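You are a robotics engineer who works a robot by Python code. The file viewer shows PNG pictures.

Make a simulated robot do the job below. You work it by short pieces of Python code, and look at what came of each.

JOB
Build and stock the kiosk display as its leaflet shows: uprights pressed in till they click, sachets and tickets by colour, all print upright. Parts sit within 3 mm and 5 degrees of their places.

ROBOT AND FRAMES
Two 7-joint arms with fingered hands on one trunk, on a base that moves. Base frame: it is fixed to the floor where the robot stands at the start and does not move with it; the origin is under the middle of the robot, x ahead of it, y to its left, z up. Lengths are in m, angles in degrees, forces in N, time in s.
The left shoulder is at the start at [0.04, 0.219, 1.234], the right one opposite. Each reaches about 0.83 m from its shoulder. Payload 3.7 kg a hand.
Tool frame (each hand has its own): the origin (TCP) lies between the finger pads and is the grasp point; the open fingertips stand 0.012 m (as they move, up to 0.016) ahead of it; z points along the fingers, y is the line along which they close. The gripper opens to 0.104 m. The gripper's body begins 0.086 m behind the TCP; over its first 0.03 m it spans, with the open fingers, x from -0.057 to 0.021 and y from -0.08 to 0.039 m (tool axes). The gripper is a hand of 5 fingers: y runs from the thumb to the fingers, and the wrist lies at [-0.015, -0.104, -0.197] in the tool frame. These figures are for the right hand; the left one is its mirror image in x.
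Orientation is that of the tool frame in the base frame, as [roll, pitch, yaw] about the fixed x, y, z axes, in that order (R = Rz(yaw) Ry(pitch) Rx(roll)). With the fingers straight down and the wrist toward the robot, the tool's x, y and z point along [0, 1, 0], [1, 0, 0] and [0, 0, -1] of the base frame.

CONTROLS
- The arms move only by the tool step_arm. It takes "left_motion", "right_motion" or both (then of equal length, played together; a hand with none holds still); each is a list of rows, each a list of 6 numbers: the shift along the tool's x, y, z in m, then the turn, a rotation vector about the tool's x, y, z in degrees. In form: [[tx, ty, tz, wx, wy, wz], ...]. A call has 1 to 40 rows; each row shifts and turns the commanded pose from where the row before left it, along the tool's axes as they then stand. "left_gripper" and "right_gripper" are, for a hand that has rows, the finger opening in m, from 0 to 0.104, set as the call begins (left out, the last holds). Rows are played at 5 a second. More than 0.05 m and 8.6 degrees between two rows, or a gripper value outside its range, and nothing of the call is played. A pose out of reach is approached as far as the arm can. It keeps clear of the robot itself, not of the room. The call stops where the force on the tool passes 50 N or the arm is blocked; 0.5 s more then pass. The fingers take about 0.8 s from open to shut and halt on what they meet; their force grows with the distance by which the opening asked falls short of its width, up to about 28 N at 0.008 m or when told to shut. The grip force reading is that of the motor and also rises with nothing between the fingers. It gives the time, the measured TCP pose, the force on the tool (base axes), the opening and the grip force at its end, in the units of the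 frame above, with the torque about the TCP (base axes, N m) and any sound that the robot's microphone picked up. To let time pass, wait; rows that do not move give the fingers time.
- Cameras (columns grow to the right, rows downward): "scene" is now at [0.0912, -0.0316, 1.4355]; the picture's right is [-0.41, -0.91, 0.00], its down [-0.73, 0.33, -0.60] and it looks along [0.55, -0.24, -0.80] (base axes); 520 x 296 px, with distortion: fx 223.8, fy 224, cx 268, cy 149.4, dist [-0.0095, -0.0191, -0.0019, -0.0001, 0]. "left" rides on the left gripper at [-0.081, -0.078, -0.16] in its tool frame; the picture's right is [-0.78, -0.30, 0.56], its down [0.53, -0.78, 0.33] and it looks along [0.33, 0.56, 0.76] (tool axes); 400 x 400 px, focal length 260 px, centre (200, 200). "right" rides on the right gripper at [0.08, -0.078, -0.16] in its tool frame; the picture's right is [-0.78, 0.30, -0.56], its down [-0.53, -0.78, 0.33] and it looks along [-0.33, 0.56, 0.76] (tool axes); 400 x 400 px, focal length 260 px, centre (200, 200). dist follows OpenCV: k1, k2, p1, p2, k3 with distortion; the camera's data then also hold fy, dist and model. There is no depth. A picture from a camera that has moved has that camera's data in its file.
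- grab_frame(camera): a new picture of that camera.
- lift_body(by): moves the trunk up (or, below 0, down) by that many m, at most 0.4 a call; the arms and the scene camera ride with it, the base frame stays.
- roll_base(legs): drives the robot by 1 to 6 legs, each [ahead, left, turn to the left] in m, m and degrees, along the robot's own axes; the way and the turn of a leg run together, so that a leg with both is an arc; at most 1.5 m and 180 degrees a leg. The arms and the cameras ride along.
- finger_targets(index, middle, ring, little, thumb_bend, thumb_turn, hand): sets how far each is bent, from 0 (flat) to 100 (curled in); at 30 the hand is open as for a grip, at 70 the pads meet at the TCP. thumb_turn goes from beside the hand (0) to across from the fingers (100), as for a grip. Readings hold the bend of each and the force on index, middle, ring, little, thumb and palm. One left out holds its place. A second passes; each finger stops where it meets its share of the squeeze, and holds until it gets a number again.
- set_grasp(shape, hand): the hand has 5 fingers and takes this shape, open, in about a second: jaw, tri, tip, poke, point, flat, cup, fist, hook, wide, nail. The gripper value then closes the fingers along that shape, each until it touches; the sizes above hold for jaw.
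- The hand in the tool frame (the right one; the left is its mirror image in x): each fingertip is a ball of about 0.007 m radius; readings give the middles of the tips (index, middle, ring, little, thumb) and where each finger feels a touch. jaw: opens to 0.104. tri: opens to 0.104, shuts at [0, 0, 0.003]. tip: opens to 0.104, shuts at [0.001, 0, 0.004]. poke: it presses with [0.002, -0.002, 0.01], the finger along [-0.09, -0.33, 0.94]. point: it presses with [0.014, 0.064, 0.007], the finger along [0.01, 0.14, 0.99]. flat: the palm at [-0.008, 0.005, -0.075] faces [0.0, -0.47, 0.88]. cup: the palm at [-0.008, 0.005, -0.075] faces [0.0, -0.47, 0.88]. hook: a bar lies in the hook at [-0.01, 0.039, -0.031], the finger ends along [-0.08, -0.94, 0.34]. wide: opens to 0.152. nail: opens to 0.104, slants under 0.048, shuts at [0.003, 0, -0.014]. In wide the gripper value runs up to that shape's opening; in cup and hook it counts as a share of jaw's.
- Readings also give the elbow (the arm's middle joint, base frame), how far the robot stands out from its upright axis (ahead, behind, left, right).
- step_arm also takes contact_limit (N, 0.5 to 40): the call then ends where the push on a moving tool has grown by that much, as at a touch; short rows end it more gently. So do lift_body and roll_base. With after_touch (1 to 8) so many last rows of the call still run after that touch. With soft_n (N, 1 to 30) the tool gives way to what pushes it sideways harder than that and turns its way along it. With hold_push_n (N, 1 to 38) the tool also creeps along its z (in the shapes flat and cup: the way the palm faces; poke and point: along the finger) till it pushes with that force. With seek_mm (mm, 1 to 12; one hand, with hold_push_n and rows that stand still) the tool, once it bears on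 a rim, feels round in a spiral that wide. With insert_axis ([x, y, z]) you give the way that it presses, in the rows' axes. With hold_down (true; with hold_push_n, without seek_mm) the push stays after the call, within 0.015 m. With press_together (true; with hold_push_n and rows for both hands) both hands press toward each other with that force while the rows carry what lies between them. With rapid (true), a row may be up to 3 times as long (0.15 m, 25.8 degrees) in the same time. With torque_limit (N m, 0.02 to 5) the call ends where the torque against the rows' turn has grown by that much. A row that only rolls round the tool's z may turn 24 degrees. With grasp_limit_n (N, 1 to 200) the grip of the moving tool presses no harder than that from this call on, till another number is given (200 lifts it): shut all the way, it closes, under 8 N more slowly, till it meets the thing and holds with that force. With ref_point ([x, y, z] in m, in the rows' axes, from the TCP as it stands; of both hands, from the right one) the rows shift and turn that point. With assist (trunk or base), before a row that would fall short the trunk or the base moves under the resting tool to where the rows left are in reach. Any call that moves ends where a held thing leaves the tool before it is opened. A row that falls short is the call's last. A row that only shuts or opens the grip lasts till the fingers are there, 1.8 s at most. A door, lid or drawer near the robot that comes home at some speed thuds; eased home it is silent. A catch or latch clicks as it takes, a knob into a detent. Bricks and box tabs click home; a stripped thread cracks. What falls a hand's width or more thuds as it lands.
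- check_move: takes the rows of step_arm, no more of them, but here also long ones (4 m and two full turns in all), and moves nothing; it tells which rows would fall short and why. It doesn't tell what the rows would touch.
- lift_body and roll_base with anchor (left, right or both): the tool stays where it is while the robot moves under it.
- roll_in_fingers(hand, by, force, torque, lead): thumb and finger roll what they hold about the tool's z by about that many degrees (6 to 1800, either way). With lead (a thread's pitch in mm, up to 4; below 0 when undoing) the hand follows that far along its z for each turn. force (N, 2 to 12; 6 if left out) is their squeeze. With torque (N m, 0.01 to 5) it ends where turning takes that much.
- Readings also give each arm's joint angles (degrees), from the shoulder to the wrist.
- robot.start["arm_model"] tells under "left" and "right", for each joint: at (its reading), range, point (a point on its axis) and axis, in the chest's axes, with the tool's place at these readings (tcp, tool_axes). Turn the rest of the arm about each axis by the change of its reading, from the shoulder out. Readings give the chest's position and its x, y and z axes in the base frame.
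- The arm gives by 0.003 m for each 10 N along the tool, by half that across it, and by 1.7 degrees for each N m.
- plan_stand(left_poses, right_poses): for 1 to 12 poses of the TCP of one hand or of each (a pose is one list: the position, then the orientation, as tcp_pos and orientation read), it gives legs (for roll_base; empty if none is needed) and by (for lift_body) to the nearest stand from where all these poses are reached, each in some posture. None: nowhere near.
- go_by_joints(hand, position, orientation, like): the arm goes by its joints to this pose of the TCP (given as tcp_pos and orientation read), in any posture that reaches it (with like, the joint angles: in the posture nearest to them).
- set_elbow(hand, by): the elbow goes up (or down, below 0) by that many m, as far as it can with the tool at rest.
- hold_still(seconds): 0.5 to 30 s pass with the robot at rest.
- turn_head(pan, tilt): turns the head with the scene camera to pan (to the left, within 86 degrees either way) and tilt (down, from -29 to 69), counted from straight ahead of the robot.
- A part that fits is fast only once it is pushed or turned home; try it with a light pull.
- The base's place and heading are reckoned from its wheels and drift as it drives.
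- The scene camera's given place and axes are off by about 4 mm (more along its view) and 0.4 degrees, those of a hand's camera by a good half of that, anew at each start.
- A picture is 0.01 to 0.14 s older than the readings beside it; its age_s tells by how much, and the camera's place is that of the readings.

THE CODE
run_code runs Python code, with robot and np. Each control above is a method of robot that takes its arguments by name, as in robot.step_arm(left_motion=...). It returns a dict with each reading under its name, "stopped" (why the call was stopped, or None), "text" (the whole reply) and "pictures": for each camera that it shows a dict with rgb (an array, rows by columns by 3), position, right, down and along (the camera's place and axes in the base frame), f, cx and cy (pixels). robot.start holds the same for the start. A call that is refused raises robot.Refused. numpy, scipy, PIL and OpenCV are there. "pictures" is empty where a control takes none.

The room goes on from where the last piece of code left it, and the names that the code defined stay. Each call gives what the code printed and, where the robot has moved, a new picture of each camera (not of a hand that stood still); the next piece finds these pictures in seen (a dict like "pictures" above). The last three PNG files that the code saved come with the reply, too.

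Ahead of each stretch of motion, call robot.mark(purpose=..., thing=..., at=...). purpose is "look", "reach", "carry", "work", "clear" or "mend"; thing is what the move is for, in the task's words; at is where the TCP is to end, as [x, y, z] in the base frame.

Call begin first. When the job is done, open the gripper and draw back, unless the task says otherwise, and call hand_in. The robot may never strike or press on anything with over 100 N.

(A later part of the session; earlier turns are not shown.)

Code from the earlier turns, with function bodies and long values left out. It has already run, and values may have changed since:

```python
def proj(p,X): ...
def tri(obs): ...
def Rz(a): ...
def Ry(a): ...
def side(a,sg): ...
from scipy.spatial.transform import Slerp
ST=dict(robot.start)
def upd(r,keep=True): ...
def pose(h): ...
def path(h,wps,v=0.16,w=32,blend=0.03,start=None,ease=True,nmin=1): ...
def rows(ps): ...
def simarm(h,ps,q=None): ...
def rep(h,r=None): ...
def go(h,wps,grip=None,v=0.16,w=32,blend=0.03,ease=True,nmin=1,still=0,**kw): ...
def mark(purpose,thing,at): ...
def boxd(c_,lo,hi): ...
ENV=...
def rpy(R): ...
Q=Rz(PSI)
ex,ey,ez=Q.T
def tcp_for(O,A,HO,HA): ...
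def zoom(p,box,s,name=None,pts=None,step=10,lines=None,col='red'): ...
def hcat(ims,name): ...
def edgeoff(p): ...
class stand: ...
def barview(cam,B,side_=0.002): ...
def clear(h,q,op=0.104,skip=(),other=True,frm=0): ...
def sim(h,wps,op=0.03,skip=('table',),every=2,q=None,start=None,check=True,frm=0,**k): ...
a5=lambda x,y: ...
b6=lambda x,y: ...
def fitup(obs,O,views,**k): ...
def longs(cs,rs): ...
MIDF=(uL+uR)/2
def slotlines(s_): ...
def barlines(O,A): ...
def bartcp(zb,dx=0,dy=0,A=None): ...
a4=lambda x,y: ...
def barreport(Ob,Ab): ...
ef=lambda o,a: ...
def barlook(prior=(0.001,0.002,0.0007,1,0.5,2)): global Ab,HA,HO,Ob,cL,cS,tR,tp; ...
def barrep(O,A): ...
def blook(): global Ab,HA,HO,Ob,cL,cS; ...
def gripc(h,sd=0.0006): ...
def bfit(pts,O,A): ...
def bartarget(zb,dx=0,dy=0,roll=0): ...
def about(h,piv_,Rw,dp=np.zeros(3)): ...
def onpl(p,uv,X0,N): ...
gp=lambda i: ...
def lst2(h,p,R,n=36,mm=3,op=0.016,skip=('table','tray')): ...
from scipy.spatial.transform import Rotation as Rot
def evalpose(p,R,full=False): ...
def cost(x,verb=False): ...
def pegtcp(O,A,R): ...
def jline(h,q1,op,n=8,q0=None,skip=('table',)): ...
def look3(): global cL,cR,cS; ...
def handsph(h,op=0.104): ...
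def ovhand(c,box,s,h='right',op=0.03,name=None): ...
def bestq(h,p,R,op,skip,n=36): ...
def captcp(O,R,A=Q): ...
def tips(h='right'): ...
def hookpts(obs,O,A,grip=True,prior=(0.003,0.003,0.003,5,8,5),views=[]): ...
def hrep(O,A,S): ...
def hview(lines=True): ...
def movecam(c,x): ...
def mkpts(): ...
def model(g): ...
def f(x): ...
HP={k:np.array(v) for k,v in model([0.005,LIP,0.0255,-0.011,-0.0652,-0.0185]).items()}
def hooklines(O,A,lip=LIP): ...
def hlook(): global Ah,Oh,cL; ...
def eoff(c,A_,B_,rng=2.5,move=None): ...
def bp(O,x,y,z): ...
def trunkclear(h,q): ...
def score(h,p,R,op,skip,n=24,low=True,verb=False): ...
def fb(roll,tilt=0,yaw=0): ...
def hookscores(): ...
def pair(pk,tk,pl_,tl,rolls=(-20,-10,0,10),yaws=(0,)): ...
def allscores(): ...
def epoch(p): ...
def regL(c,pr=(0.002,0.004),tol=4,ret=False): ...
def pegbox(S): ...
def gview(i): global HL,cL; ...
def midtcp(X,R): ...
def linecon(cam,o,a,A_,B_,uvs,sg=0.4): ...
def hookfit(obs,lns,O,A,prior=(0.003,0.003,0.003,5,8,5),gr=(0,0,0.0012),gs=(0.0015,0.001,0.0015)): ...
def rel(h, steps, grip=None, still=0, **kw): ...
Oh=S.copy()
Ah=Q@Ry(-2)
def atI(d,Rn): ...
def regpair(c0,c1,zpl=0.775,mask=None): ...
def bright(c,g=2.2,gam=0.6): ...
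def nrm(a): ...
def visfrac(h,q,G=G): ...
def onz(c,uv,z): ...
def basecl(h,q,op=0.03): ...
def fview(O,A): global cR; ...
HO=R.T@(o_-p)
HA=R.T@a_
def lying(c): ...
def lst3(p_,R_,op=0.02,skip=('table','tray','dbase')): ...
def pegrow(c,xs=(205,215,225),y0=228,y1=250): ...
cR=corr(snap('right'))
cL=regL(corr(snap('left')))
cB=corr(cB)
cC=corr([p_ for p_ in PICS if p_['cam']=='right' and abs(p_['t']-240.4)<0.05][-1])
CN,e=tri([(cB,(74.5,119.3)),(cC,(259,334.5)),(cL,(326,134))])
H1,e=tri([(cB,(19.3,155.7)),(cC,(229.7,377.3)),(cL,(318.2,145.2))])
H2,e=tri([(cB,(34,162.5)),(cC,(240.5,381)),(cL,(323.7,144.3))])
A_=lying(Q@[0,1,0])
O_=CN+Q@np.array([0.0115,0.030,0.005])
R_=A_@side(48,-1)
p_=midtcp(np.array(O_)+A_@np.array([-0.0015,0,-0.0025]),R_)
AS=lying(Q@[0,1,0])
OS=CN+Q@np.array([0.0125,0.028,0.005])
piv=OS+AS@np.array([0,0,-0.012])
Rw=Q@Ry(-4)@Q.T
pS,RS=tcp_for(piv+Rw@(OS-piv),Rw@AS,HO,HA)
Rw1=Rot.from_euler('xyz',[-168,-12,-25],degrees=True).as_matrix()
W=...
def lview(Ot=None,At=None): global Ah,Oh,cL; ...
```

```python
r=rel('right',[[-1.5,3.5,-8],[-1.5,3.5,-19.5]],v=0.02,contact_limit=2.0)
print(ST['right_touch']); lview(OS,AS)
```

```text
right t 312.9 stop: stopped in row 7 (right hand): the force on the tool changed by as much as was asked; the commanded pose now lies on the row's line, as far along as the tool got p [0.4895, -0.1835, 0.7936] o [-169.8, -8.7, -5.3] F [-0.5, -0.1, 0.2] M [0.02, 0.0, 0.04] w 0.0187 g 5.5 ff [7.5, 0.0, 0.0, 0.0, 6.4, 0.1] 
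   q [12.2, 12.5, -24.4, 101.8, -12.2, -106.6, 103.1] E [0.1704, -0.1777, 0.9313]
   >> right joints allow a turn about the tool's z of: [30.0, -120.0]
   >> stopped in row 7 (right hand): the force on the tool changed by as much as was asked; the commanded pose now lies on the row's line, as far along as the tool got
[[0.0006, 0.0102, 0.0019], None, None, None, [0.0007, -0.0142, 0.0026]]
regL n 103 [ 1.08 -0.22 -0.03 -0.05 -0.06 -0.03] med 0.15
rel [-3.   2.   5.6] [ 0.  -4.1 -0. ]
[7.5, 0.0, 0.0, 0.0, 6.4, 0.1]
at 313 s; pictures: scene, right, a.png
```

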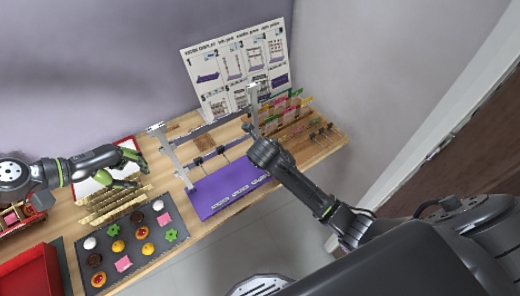

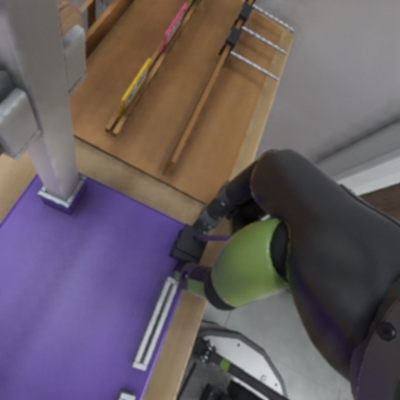

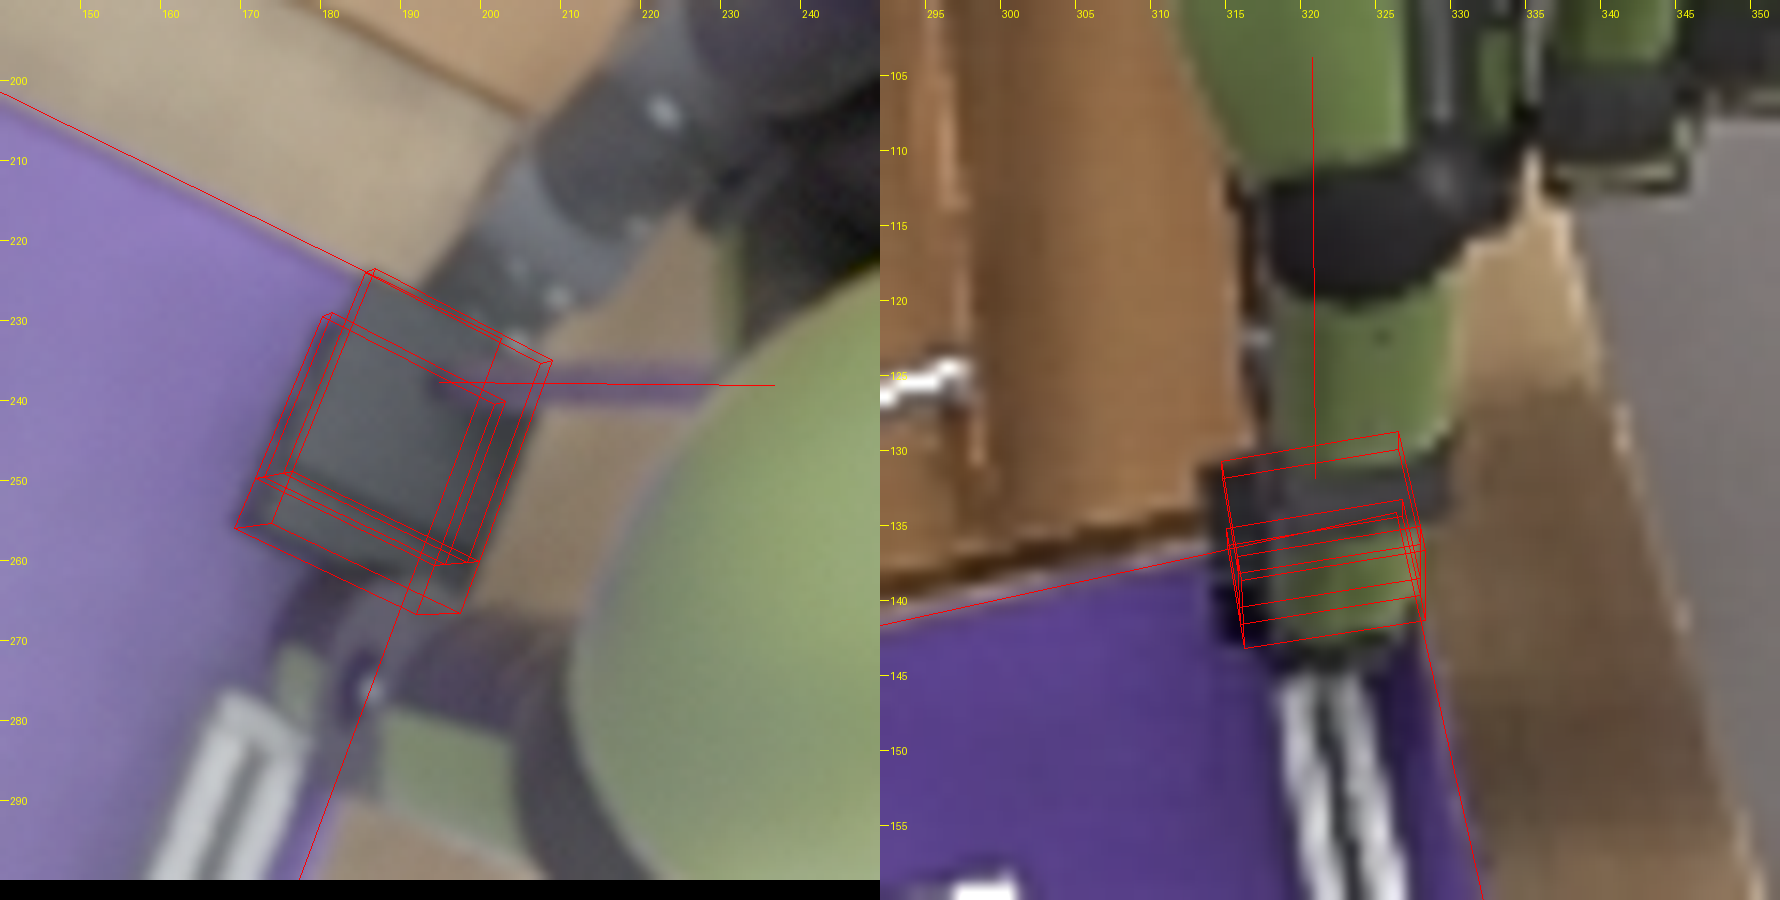

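```python
r=rel('right',[[0.3,-5,0.3],[0.3,-5,-7]],v=0.015,contact_limit=2.8)
print(ST['right_touch']); lview(OS,AS)
```

```text
right t 314.5 stop: stopped in row 6 (right hand): the force on the tool changed by as much as was asked; the commanded pose now lies on the row's line, as far along as the tool got p [0.4901, -0.1884, 0.7947] o [-169.8, -8.7, -5.3] F [0.5, -0.8, 1.1] M [-0.02, 0.0, 0.02] w 0.0187 g 6.1 ff [8.2, 0.0, 0.1, 0.1, 6.2, 0.0] 
   q [12.2, 12.8, -23.9, 101.7, -12.0, -106.2, 102.7] E [0.1703, -0.18, 0.9351]
   >> right joints allow a turn about the tool's z of: [30.0, -120.0]
   >> stopped in row 6 (right hand): the force on the tool changed by as much as was asked; the commanded pose now lies on the row's line, as far along as the tool got
[[0.0009, 0.0099, 0.0026], None, None, None, [0.0008, -0.0138, 0.0016]]
regL n 103 [ 1.19 -0.2  -0.13 -0.06 -0.04 -0.04] med 0.15
rel [-2.2 -2.9  6.7] [ 0.  -4.1 -0. ]
[8.2, 0.0, 0.1, 0.1, 6.2, 0.0]
at 315 s; pictures: scene, right, a.png
```

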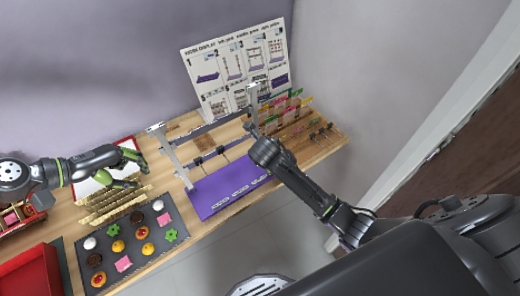

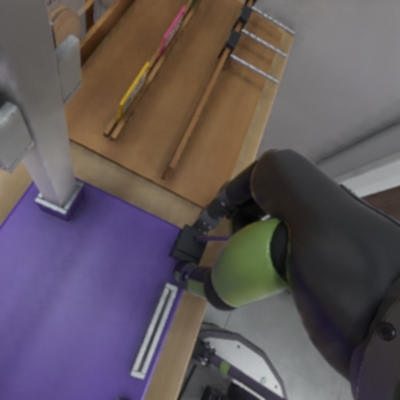

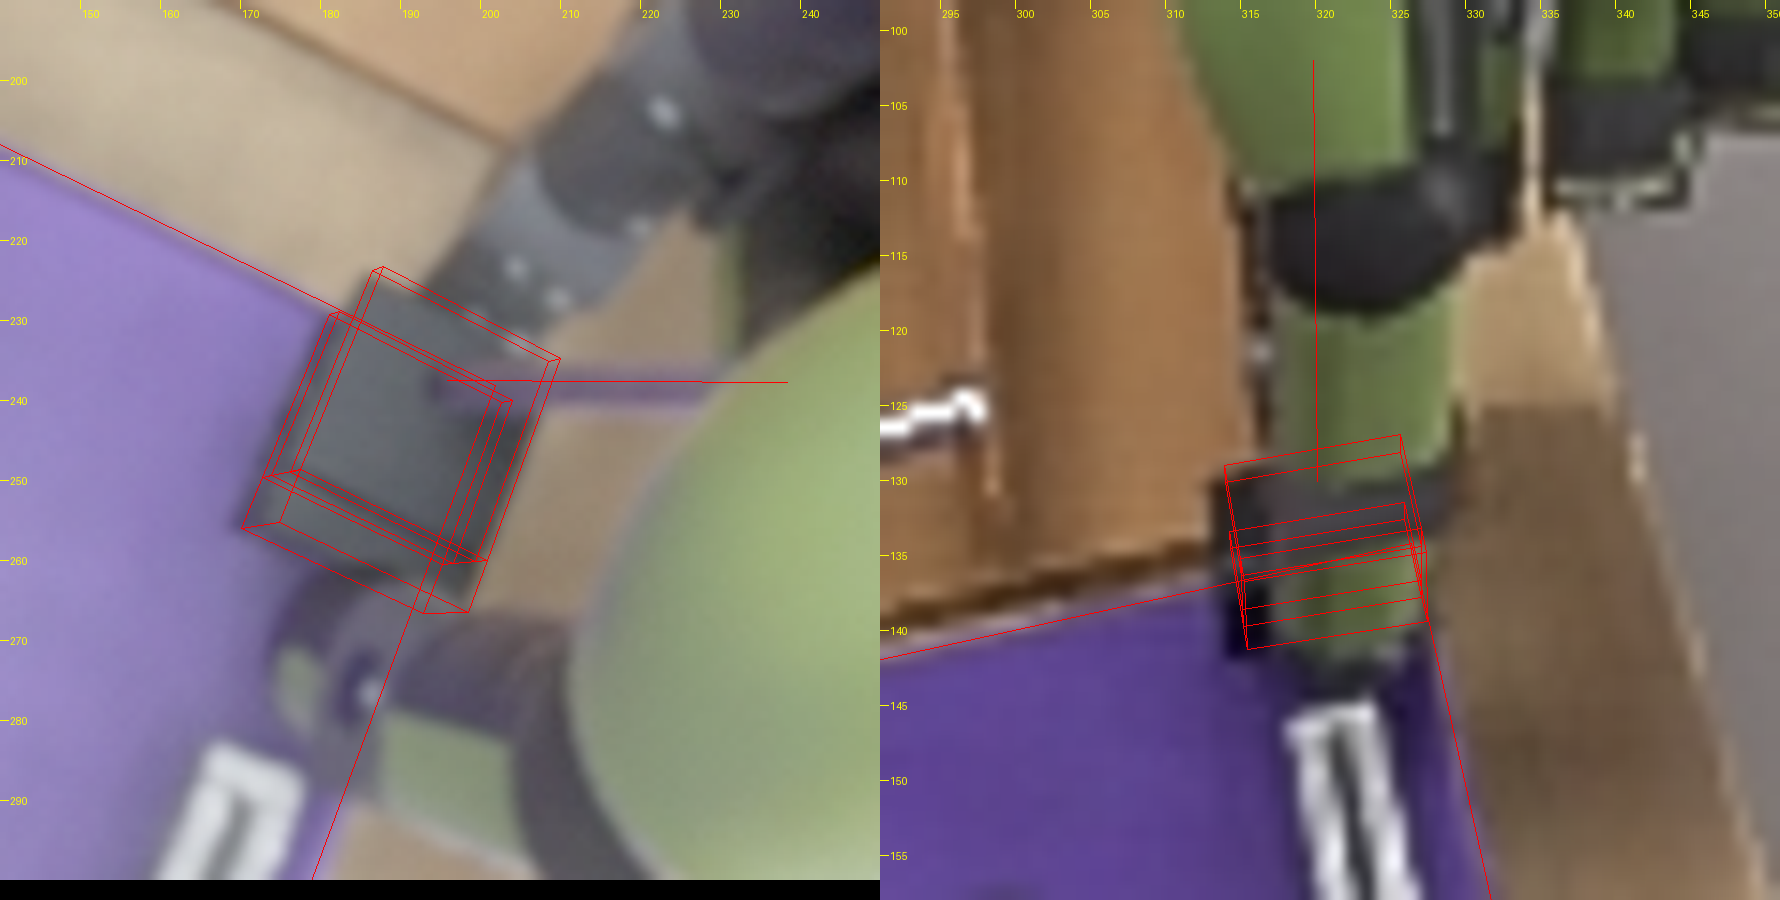

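```python
r=rel('right',[[0.5,3,-0.2]],v=0.015)
p,R=pose('right')
r=upd(robot.step_arm(right_motion=[[0.]*6]*3,right_gripper=0.032)); rep('right',r)
lview(OS,AS)
zoom(bright(cR,1.8),(140,190,270,300),9,'b.png')
```

```text
right t 315.3 stop: None p [0.4911, -0.184, 0.7934] o [-169.8, -8.7, -5.3] F [0.1, -0.8, -0.3] M [0.01, -0.02, -0.03] w 0.0187 g 6.8 ff [7.1, 0.1, 0.1, 0.0, 6.1, 0.0] 
   q [12.4, 12.4, -24.2, 101.5, -12.3, -106.4, 102.9] E [0.1693, -0.1767, 0.9335]
   >> right joints allow a turn about the tool's z of: [30.0, -120.0]
right t 317.0 stop: None p [0.4904, -0.1858, 0.794] o [-169.8, -8.7, -5.4] F [0.1, -3.1, 1.4] M [0.05, 0.0, -0.04] w 0.0342 g 0.1 ff [0.1, 0.0, 0.0, 0.1, 4.0, 0.1] 
   q [12.3, 12.4, -24.1, 101.6, -12.3, -106.4, 102.9] E [0.1675, -0.1752, 0.9367]
   >> right joints allow a turn about the tool's z of: [30.0, -120.0]
regL n 97 [ 1.05 -0.49 -0.94 -0.02 -0.02  0.06] med 0.14
rel [-2.  -0.3  6. ] [ 0.  -4.1 -0.1]
[0.1, 0.0, 0.0, 0.1, 4.0, 0.1]
at 317 s; pictures: scene, right, a.png, b.png
```

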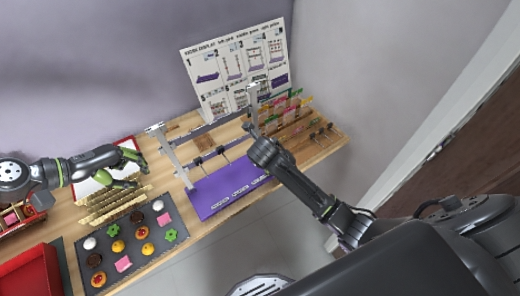

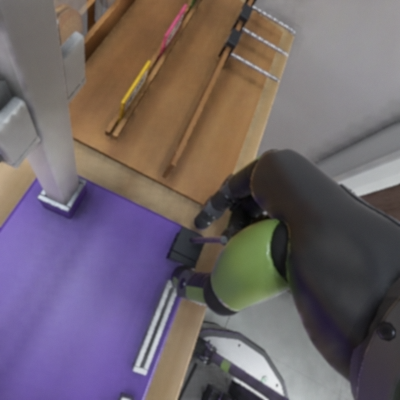

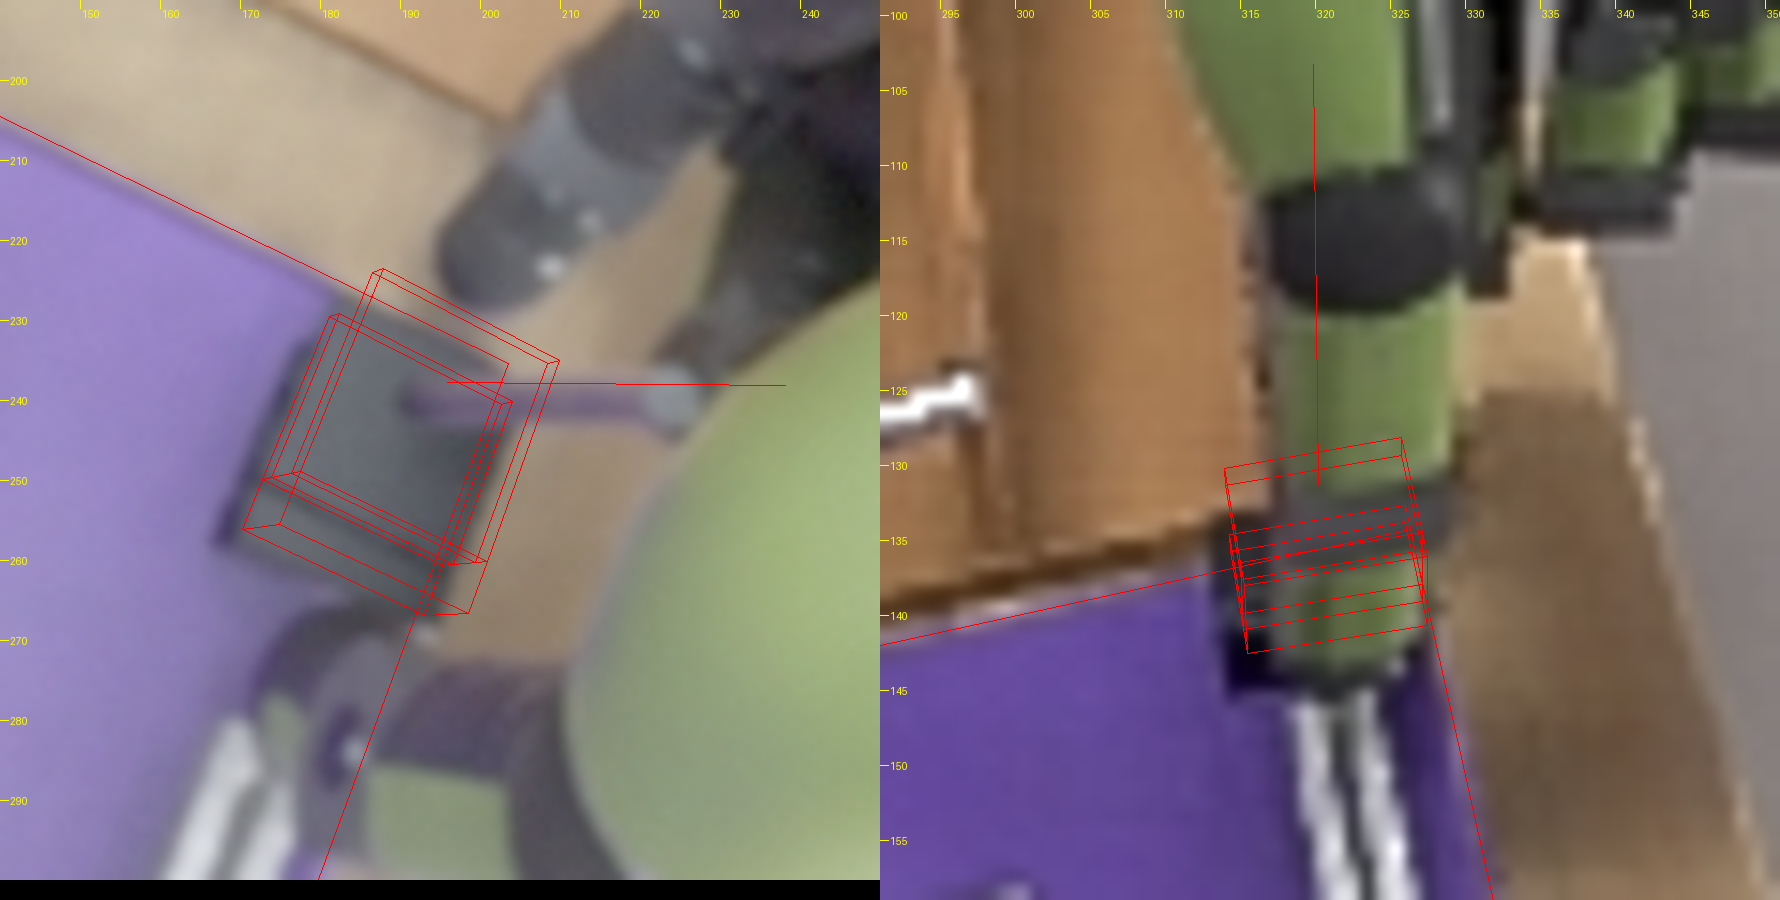

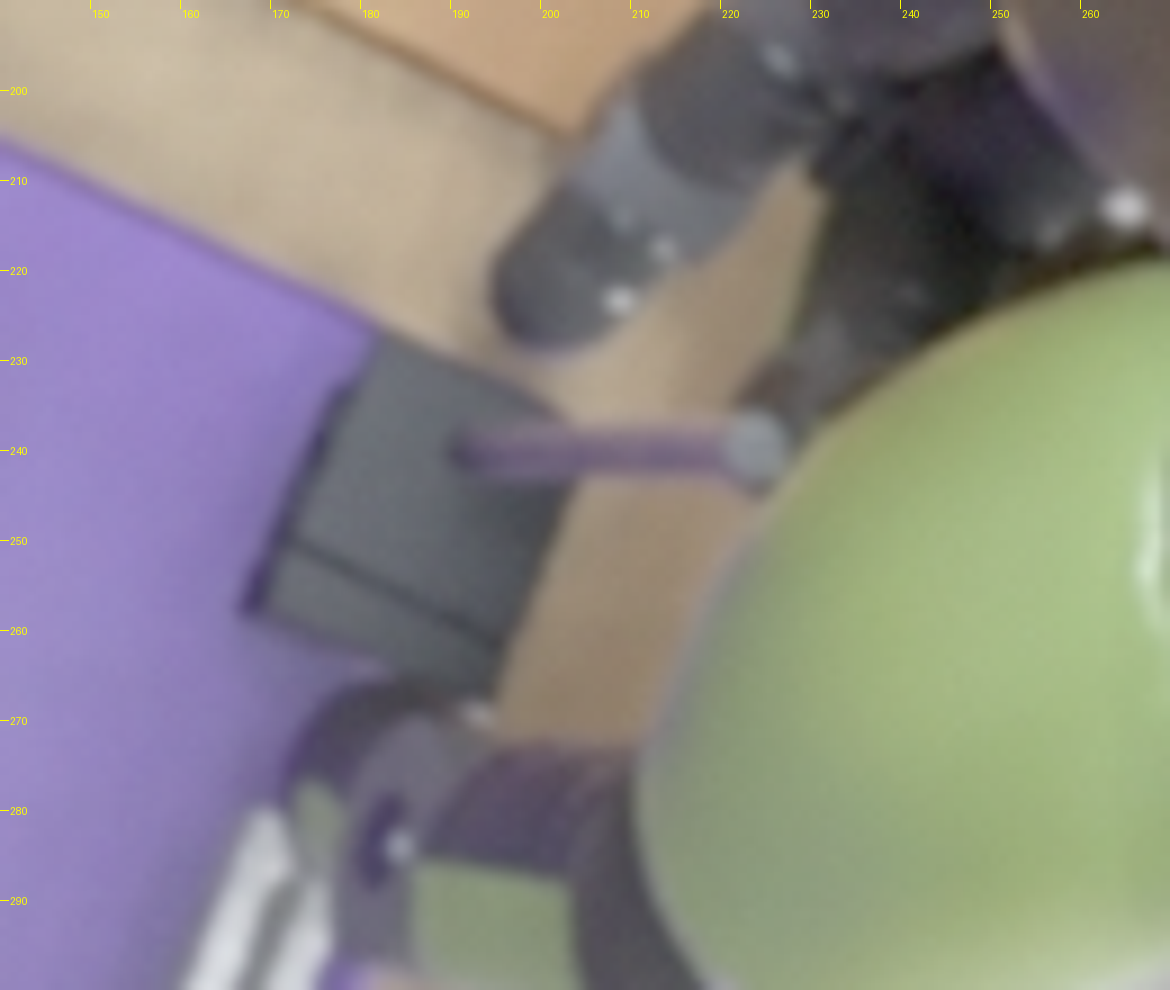

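```python
obs=[(cR,{'pBR':(182.2,227.3),'lBR':(177.5,232.3),'TRb':(166.5,258),'TR':(169.5,257.3),'root':(191.5,240.3),'tip':(223.8,239.7)}),(cL,{'TRb':(314.3,145.2),'pBR':(312.8,133.6)})]
lns=[(cR,HP['TL'],HP['pBL'],[(204,244),(196,265)]),(cR,HP['pBR'],HP['pBL'],[(199,234.5)])]
o_,a_=hookfit(obs,lns,OS+[0,0,0.002],AS,prior=(0.004,0.004,0.004,5,2,2),gr=None)
print(((o_-CN)@Q*1e3).round(1),Rot.from_matrix(Q.T@a_@AS.T@Q).as_rotvec(degrees=True).round(1))
O2=o_.copy(); yawh=Rot.from_matrix(a_@AS.T).as_rotvec(degrees=True)[2]; A2=Rz(yawh)@AS
ENV['lie']=(np.array([O2[0]-0.011,O2[1]-0.027,0.78]),np.array([O2[0]+0.011,O2[1]+0.001,O2[2]+0.005]))
ENV['liepeg']=(np.array([O2[0]-0.003,O2[1]-0.021,0.78]),np.array([O2[0]+0.003,O2[1]-0.009,O2[2]+0.066]))
ENV['holders']=(np.array([0.491,-0.157,0.78]),np.array([0.51,0.05,0.79]))
Rr=A2@side(48,-1); Xr=O2+A2@np.array([-0.002,0,-0.0025]); pr=midtcp(Xr,Rr); print(pr,rpy(Rr))
p,R=pose('right')
sl=Slerp([0,1],Rot.from_matrix([R,Rr]))
W=[(p+Q@np.array([0,-0.0015,0.012]),R),(p+Q@np.array([-0.035,0.003,0.04]),R),(pr+Q@np.array([-0.03,0.035,0.06]),sl(0.6).as_matrix()),(pr+Q@np.array([0,0.02,0.035]),Rr),(pr+Q@np.array([0,0.005,0.014]),Rr)]
ps=path('right',W,v=0.08,blend=0.01); o=simarm('right',ps)
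for (p_,R_),o1 in zip(ps,o):
    c_,r_=handsph('right',0.033); cw=c_@R_.T+p_
    print(p_.round(3),np.round(o1[0]).astype(int),[round(float((boxd(cw,*ENV[n])-r_).min()),3) for n in ('lie','liepeg','holders')],clear('right',o1[0],0.033,skip=('lie','liepeg','holders','dbase','table','hook1','hook2')))
print(robot.check_move(right_motion=rows(ps))['text'].split('\n')[0],len(ps))
```

```text
fit mm [-0.5  0.4  2.1] deg [1.01 0.77 0.17] sd [1.2 0.4 0.4] [1.03 0.31 0.36] rms 0.98 n 25
[ 2.2 -2.   0.4  0.2 -0.6  1.3  0.3  1.1 -0.3  0.2  0.  -0.1  1.7  0.1  1.3 -1.6  1.1  1.4  0.6]
[12.1 30.1  7.5] [-0.8  0.2 -1. ]
[ 0.4963 -0.1708  0.7907] [-179.99999999999997, 42.00000000000001, 86.79118027769154]
[ 0.49  -0.186  0.794] [  12   13  -24  101  -12 -106  103] [0.0, 0.009, -0.001] (0.016, 'upR:22')
[ 0.49  -0.186  0.797] [  12   13  -24  102  -12 -107  103] [0.002, 0.009, 0.002] (0.016, 'upR:22')
[ 0.489 -0.187  0.805] [  13   13  -24  103  -12 -108  102] [0.007, 0.008, 0.01] (0.016, 'upR:22')
[ 0.479 -0.185  0.815] [  12   13  -24  107  -12 -110  102] [0.013, 0.013, 0.02] (0.026, 'barU:22')
[ 0.467 -0.183  0.824] [  10   14  -24  110  -12 -113  101] [0.025, 0.02, 0.034] (0.037, 'upR:22')
[ 0.458 -0.181  0.833] [   9   13  -22  113  -14 -114   98] [0.036, 0.028, 0.046] (0.047, 'barU:22')
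[ 0.457 -0.177  0.836] [   9   11  -23  113  -18 -114   92] [0.038, 0.026, 0.049] (0.046, 'barU:22')
[ 0.458 -0.172  0.837] [   9   10  -24  113  -21 -114   87] [0.039, 0.022, 0.05] (0.045, 'barU:22')
[ 0.459 -0.168  0.839] [  10   11  -27  113  -23 -114   82] [0.04, 0.019, 0.051] (0.045, 'barU:22')
[ 0.46  -0.163  0.841] [  11   11  -29  112  -24 -114   78] [0.041, 0.016, 0.051] (0.046, 'barU:22')
[ 0.461 -0.159  0.842] [  11   12  -32  112  -25 -114   74] [0.042, 0.013, 0.05] (0.048, 'barU:22')
[ 0.463 -0.154  0.844] [  13   12  -35  112  -26 -114   71] [0.044, 0.01, 0.049] (0.053, 'barU:22')
[ 0.464 -0.149  0.845] [  14   13  -38  112  -26 -114   67] [0.045, 0.01, 0.049] (0.058, 'barU:22')
[ 0.465 -0.145  0.847] [  15   14  -41  112  -26 -114   64] [0.048, 0.012, 0.049] (0.058, 'pegL0:22')
[ 0.466 -0.14   0.849] [  16   15  -44  111  -26 -114   60] [0.05, 0.016, 0.05] (0.055, 'pegL0:22')
[ 0.468 -0.136  0.85 ] [  17   15  -47  111  -26 -113   56] [0.053, 0.021, 0.051] (0.048, 'pegM0:15')
[ 0.471 -0.137  0.848] [  18   17  -49  111  -26 -112   53] [0.051, 0.022, 0.049] (0.04, 'pegM0:15')
[ 0.475 -0.139  0.844] [  19   18  -51  110  -25 -110   49] [0.048, 0.021, 0.045] (0.033, 'pegM0:15')
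[ 0.48  -0.141  0.84 ] [  20   19  -54  109  -24 -107   46] [0.044, 0.021, 0.041] (0.027, 'pegM0:15')
[ 0.484 -0.144  0.837] [  21   21  -56  109  -24 -105   43] [0.04, 0.021, 0.037] (0.022, 'pegM0:15')
[ 0.488 -0.146  0.833] [  22   22  -58  108  -23 -103   39] [0.036, 0.022, 0.033] (0.017, 'pegM0:15')
[ 0.493 -0.148  0.829] [  23   23  -60  107  -22 -100   36] [0.033, 0.024, 0.029] (0.014, 'pegM0:15')
[ 0.496 -0.152  0.825] [ 24  25 -61 107 -21 -97  33] [0.028, 0.025, 0.025] (0.014, 'pegM0:15')
[ 0.497 -0.159  0.814] [ 23  26 -62 105 -21 -95  33] [0.018, 0.019, 0.015] (0.023, 'pegM0:15')
[ 0.497 -0.164  0.807] [ 23  26 -62 104 -21 -93  34] [0.011, 0.012, 0.011] (0.03, 'pegM0:15')
[ 0.496 -0.166  0.805] [ 23  27 -62 104 -21 -93  34] [0.009, 0.01, 0.01] (0.033, 'pegM0:15')
every row is in reach 26
at 317 s; pictures: scene
```

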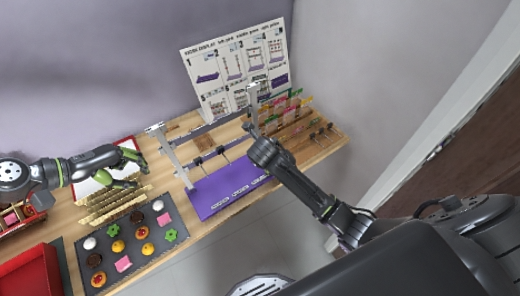

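```python
Rt=Q@Ry(-8)@Q.T
W=[(p+Q@np.array([0,-0.0015,0.012]),R),(p+Q@np.array([-0.038,0.003,0.036]),Rt@R),(pr+Q@np.array([-0.04,0.04,0.055]),Rt@sl(0.65).as_matrix()),(pr+Q@np.array([-0.008,0.02,0.03]),Rr),(pr+Q@np.array([0,0.005,0.014]),Rr)]
ps=path('right',W,v=0.08,blend=0.01); o=simarm('right',ps); mn=[]
for (p_,R_),o1 in zip(ps,o):
    c_,r_=handsph('right',0.033); cw=c_@R_.T+p_
    mn.append([round(float((boxd(cw,*ENV[n])-r_).min()),3) for n in ('liepeg','pegM0')]+[o1[0][5]])
mn=np.array(mn); print(mn[3:].min(0)); tx=robot.check_move(right_motion=rows(ps))['text'].split('\n')[0]; print(tx)
if mn[3:,:2].min()>=0.009 and 'every row' in tx:
    mark('mend','regrasp the fallen hook by its sides',pr)
    r=go('right',W,v=0.08,blend=0.01,grip=0.032)
def lview2(O,A):
    global cL
    look3(); cL=regL(cL); T=tips(); L=hooklines(O,A); print('tips',((T-O)@A*1e3)[[0,4]].round(1),ST['right_finger forces'])
    u=proj(cL,O).round().astype(int)
    hcat([zoom(bright(cR,1.8),(140,190,250,300),8,lines=L,pts=T[[0,4]]),zoom(cL,(u[0]-30,u[1]-40,u[0]+30,u[1]+20),15,step=5,lines=L,pts=T[[0,4]])],'a.png')
lview2(O2,A2)
```

```text
[   0.01      0.017  -112.1484]
every row is in reach
right t 322.5 stop: None p [0.4965, -0.1645, 0.804] o [179.9, 42.0, 86.7] F [-0.1, 0.2, 0.6] M [0.0, 0.01, 0.01] w 0.0334 g 0.0 ff [0.0, 0.1, 0.0, 0.1, 0.0, 0.0] 
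   q [18.9, 24.2, -56.4, 104.0, -24.7, -91.3, 29.9] E [0.1792, -0.2348, 0.9577]
   >> right joints allow a turn about the tool's z of: [90.0, -230.0]
regL n 102 [ 0.66 -0.83 -1.41  0.01 -0.02  0.05] med 0.11
tips [[-15.1 -23.7   3.3]
 [-15.4  22.9   4.1]] [0.0, 0.1, 0.0, 0.1, 0.0, 0.0]
at 323 s; pictures: scene, right, a.png
```

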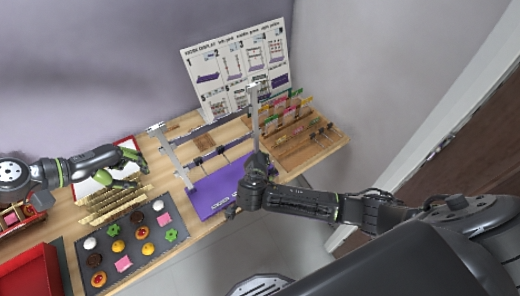

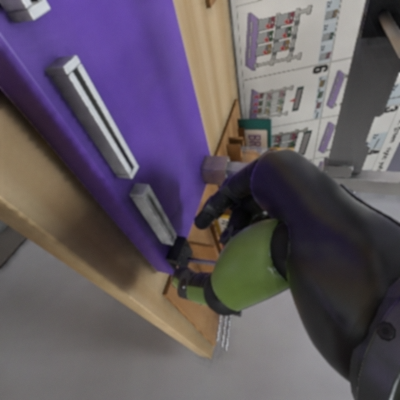

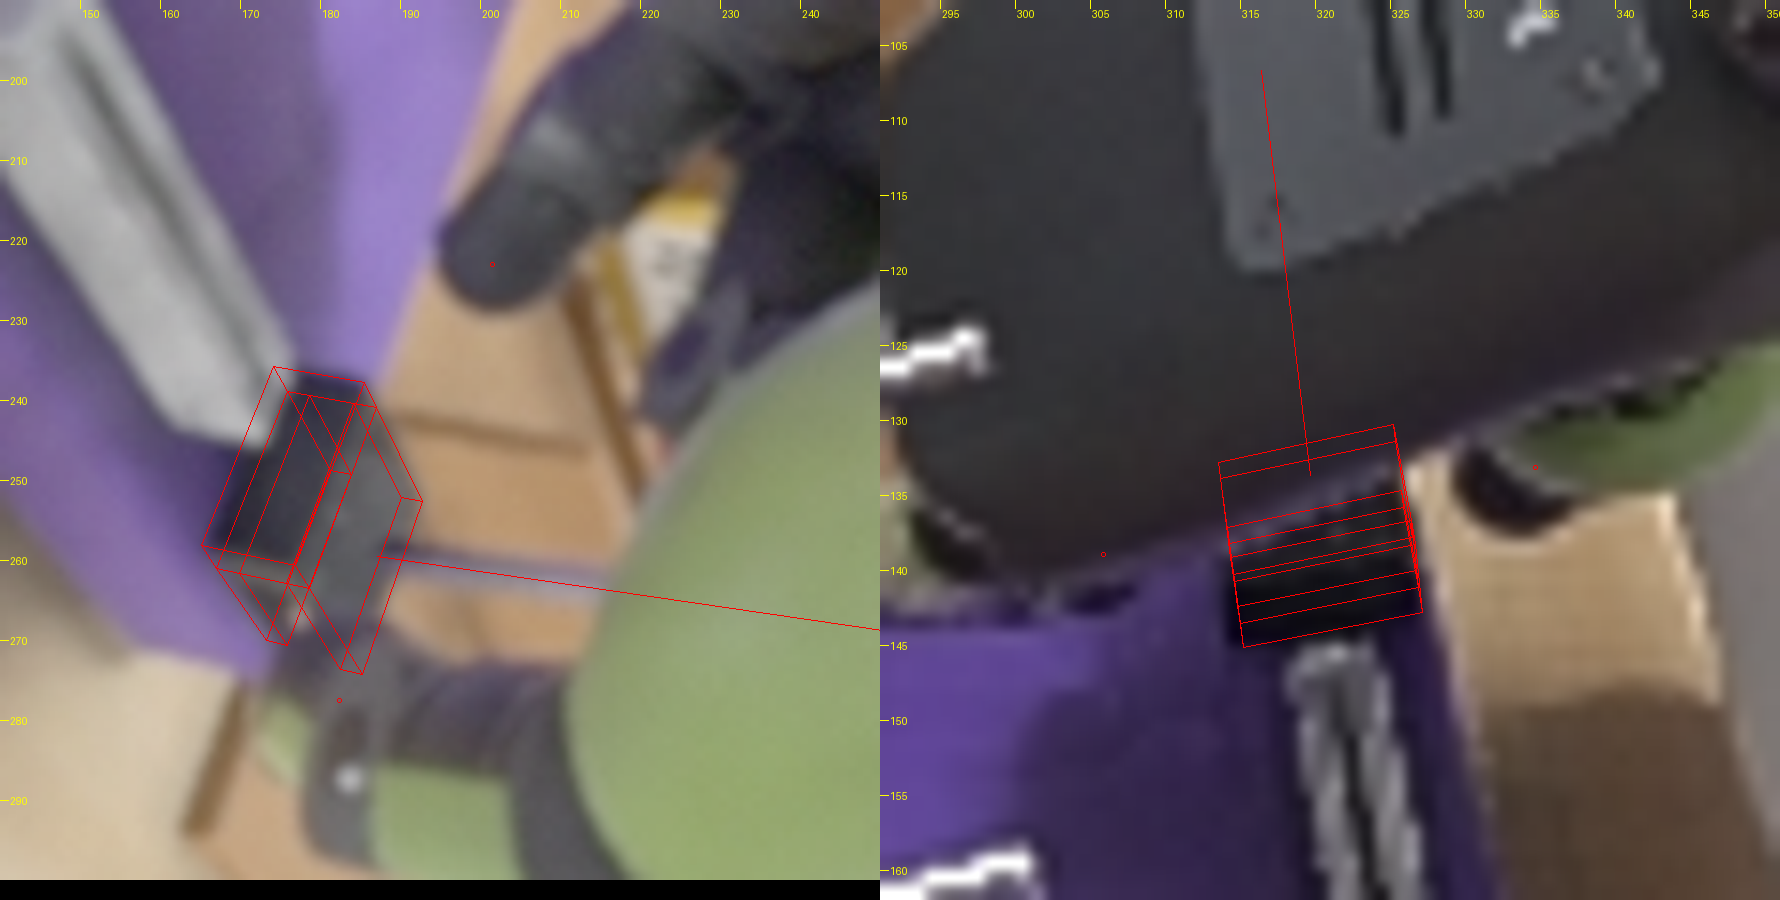

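```python
r=rel('right',[[0,-6.2,-8],[0,-6.4,-13.6]],v=0.018,contact_limit=2.8)
print(ST['right_touch']); lview2(O2,A2)
```

```text
right t 324.1 stop: None p [0.4976, -0.1723, 0.7905] o [179.9, 42.0, 86.6] F [0.4, -0.5, 0.9] M [-0.04, 0.0, -0.03] w 0.0334 g 0.1 ff [0.2, 0.0, 0.0, 0.0, 0.0, 0.0] 
   q [18.3, 24.8, -56.2, 102.1, -24.8, -88.8, 31.1] E [0.1752, -0.2386, 0.9562]
   >> right joints allow a turn about the tool's z of: [90.0, -220.0]
[None, None, None, None, [0.0043, -0.0275, 0.0108]]
regL n 102 [ 0.65 -0.86 -1.43  0.01 -0.02  0.05] med 0.11
tips [[ -1.6 -25.2  -4.5]
 [ -1.9  21.4  -3.5]] [0.2, 0.0, 0.0, 0.0, 0.0, 0.0]
at 324 s; pictures: scene, right, a.png
```

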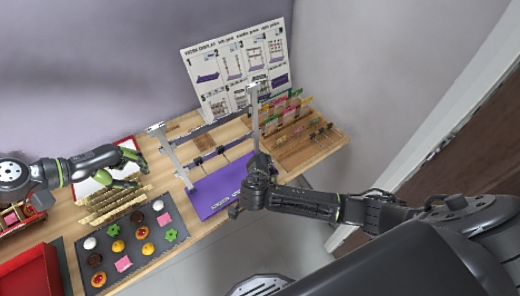

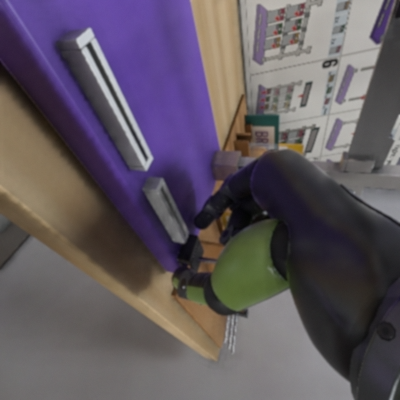

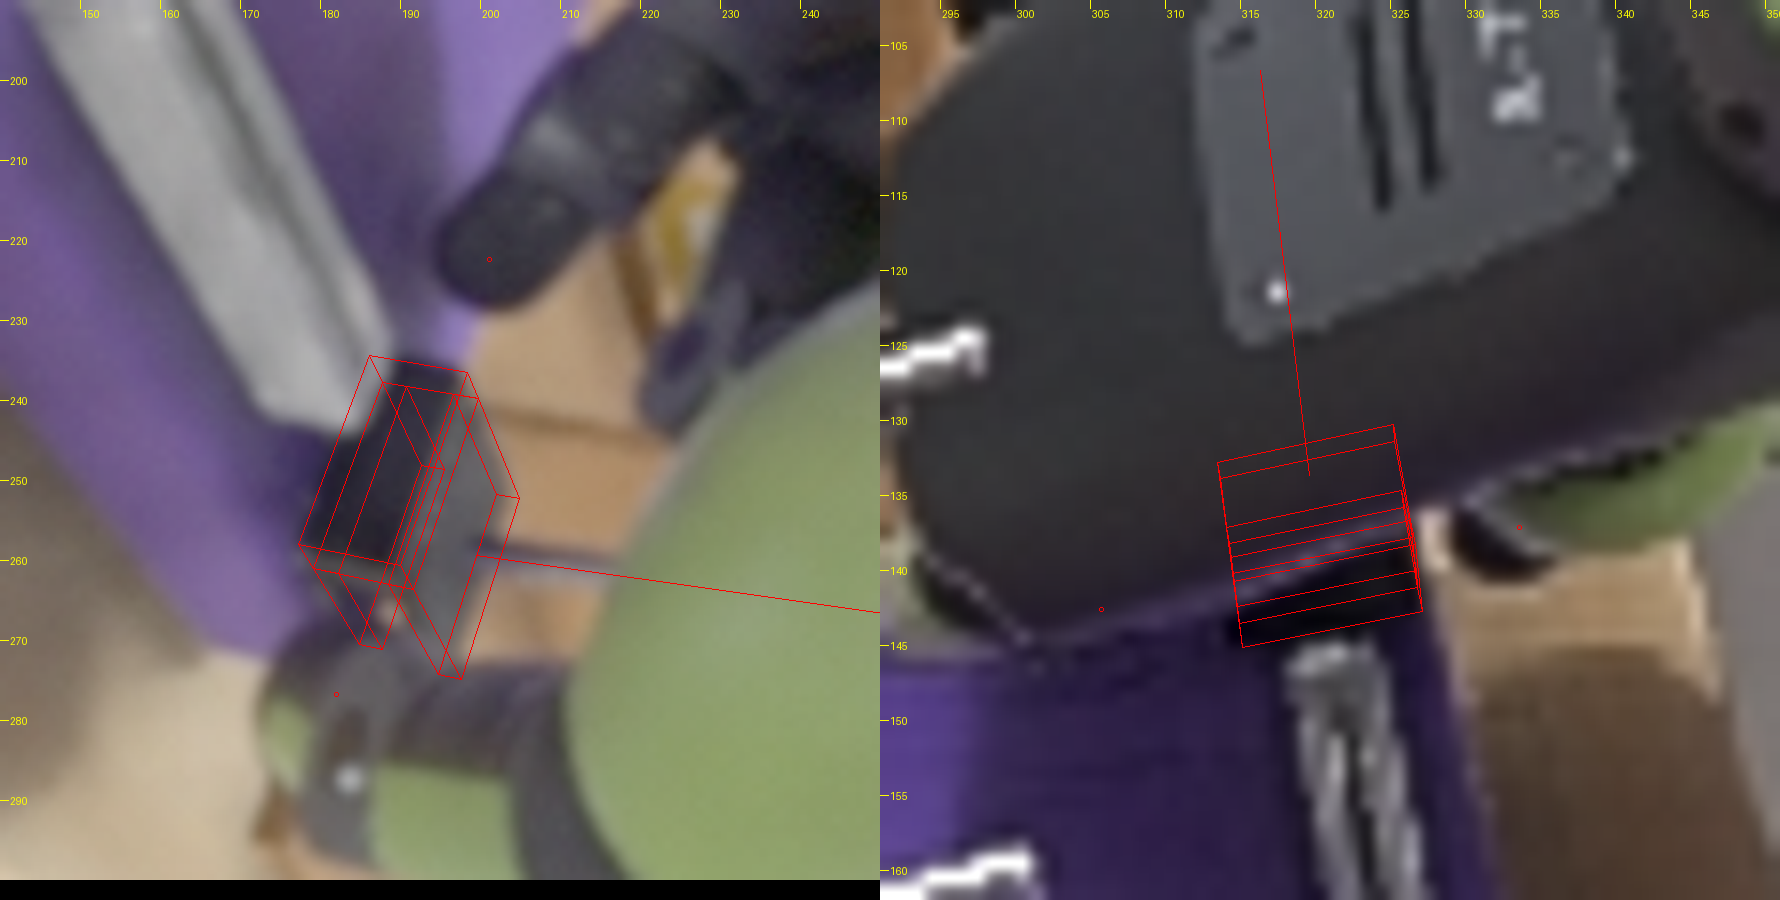

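```python
p,R=pose('right')
rw=[list(map(float,np.r_[R.T@(Q@np.array([0,0.001,0.0003])),0,0,0]))]+[[0.]*6]*7
r=upd(robot.step_arm(right_motion=rw,right_gripper=0.0,grasp_limit_n=6)); rep('right',r); print(ST['right_mean force'],ST['right_touch'],ST['right_fingertips'])
lview2(O2,A2)
```

```text
right t 325.8 stop: None p [0.4971, -0.1704, 0.7901] o [179.9, 42.0, 86.6] F [0.6, 0.6, -0.7] M [0.0, 0.02, -0.02] w 0.0192 g 3.3 ff [3.8, 0.0, 0.0, 0.0, 3.3, 0.1] 
   q [18.3, 24.7, -56.3, 102.2, -25.0, -89.0, 31.1] E [0.1731, -0.2373, 0.9571]
   >> right joints allow a turn about the tool's z of: [90.0, -220.0]
[0.12, -0.09, 0.42] [[0.0017, 0.0112, 0.0045], None, None, None, [0.0002, -0.0108, 0.0032]] [[-0.0001, 0.0158, 0.0038], [-0.0078, -0.0025, -0.0537], [-0.0249, -0.0076, -0.0604], [-0.0363, -0.0073, -0.0673], [-0.0004, -0.0168, 0.0033]]
regL n 101 [ 0.71 -0.8  -1.44 -0.   -0.01  0.04] med 0.10
tips [[ -1.5 -17.4  -2.6]
 [ -2.   15.2  -2.4]] [3.8, 0.0, 0.0, 0.0, 3.3, 0.1]
at 326 s; pictures: scene, right, a.png
```

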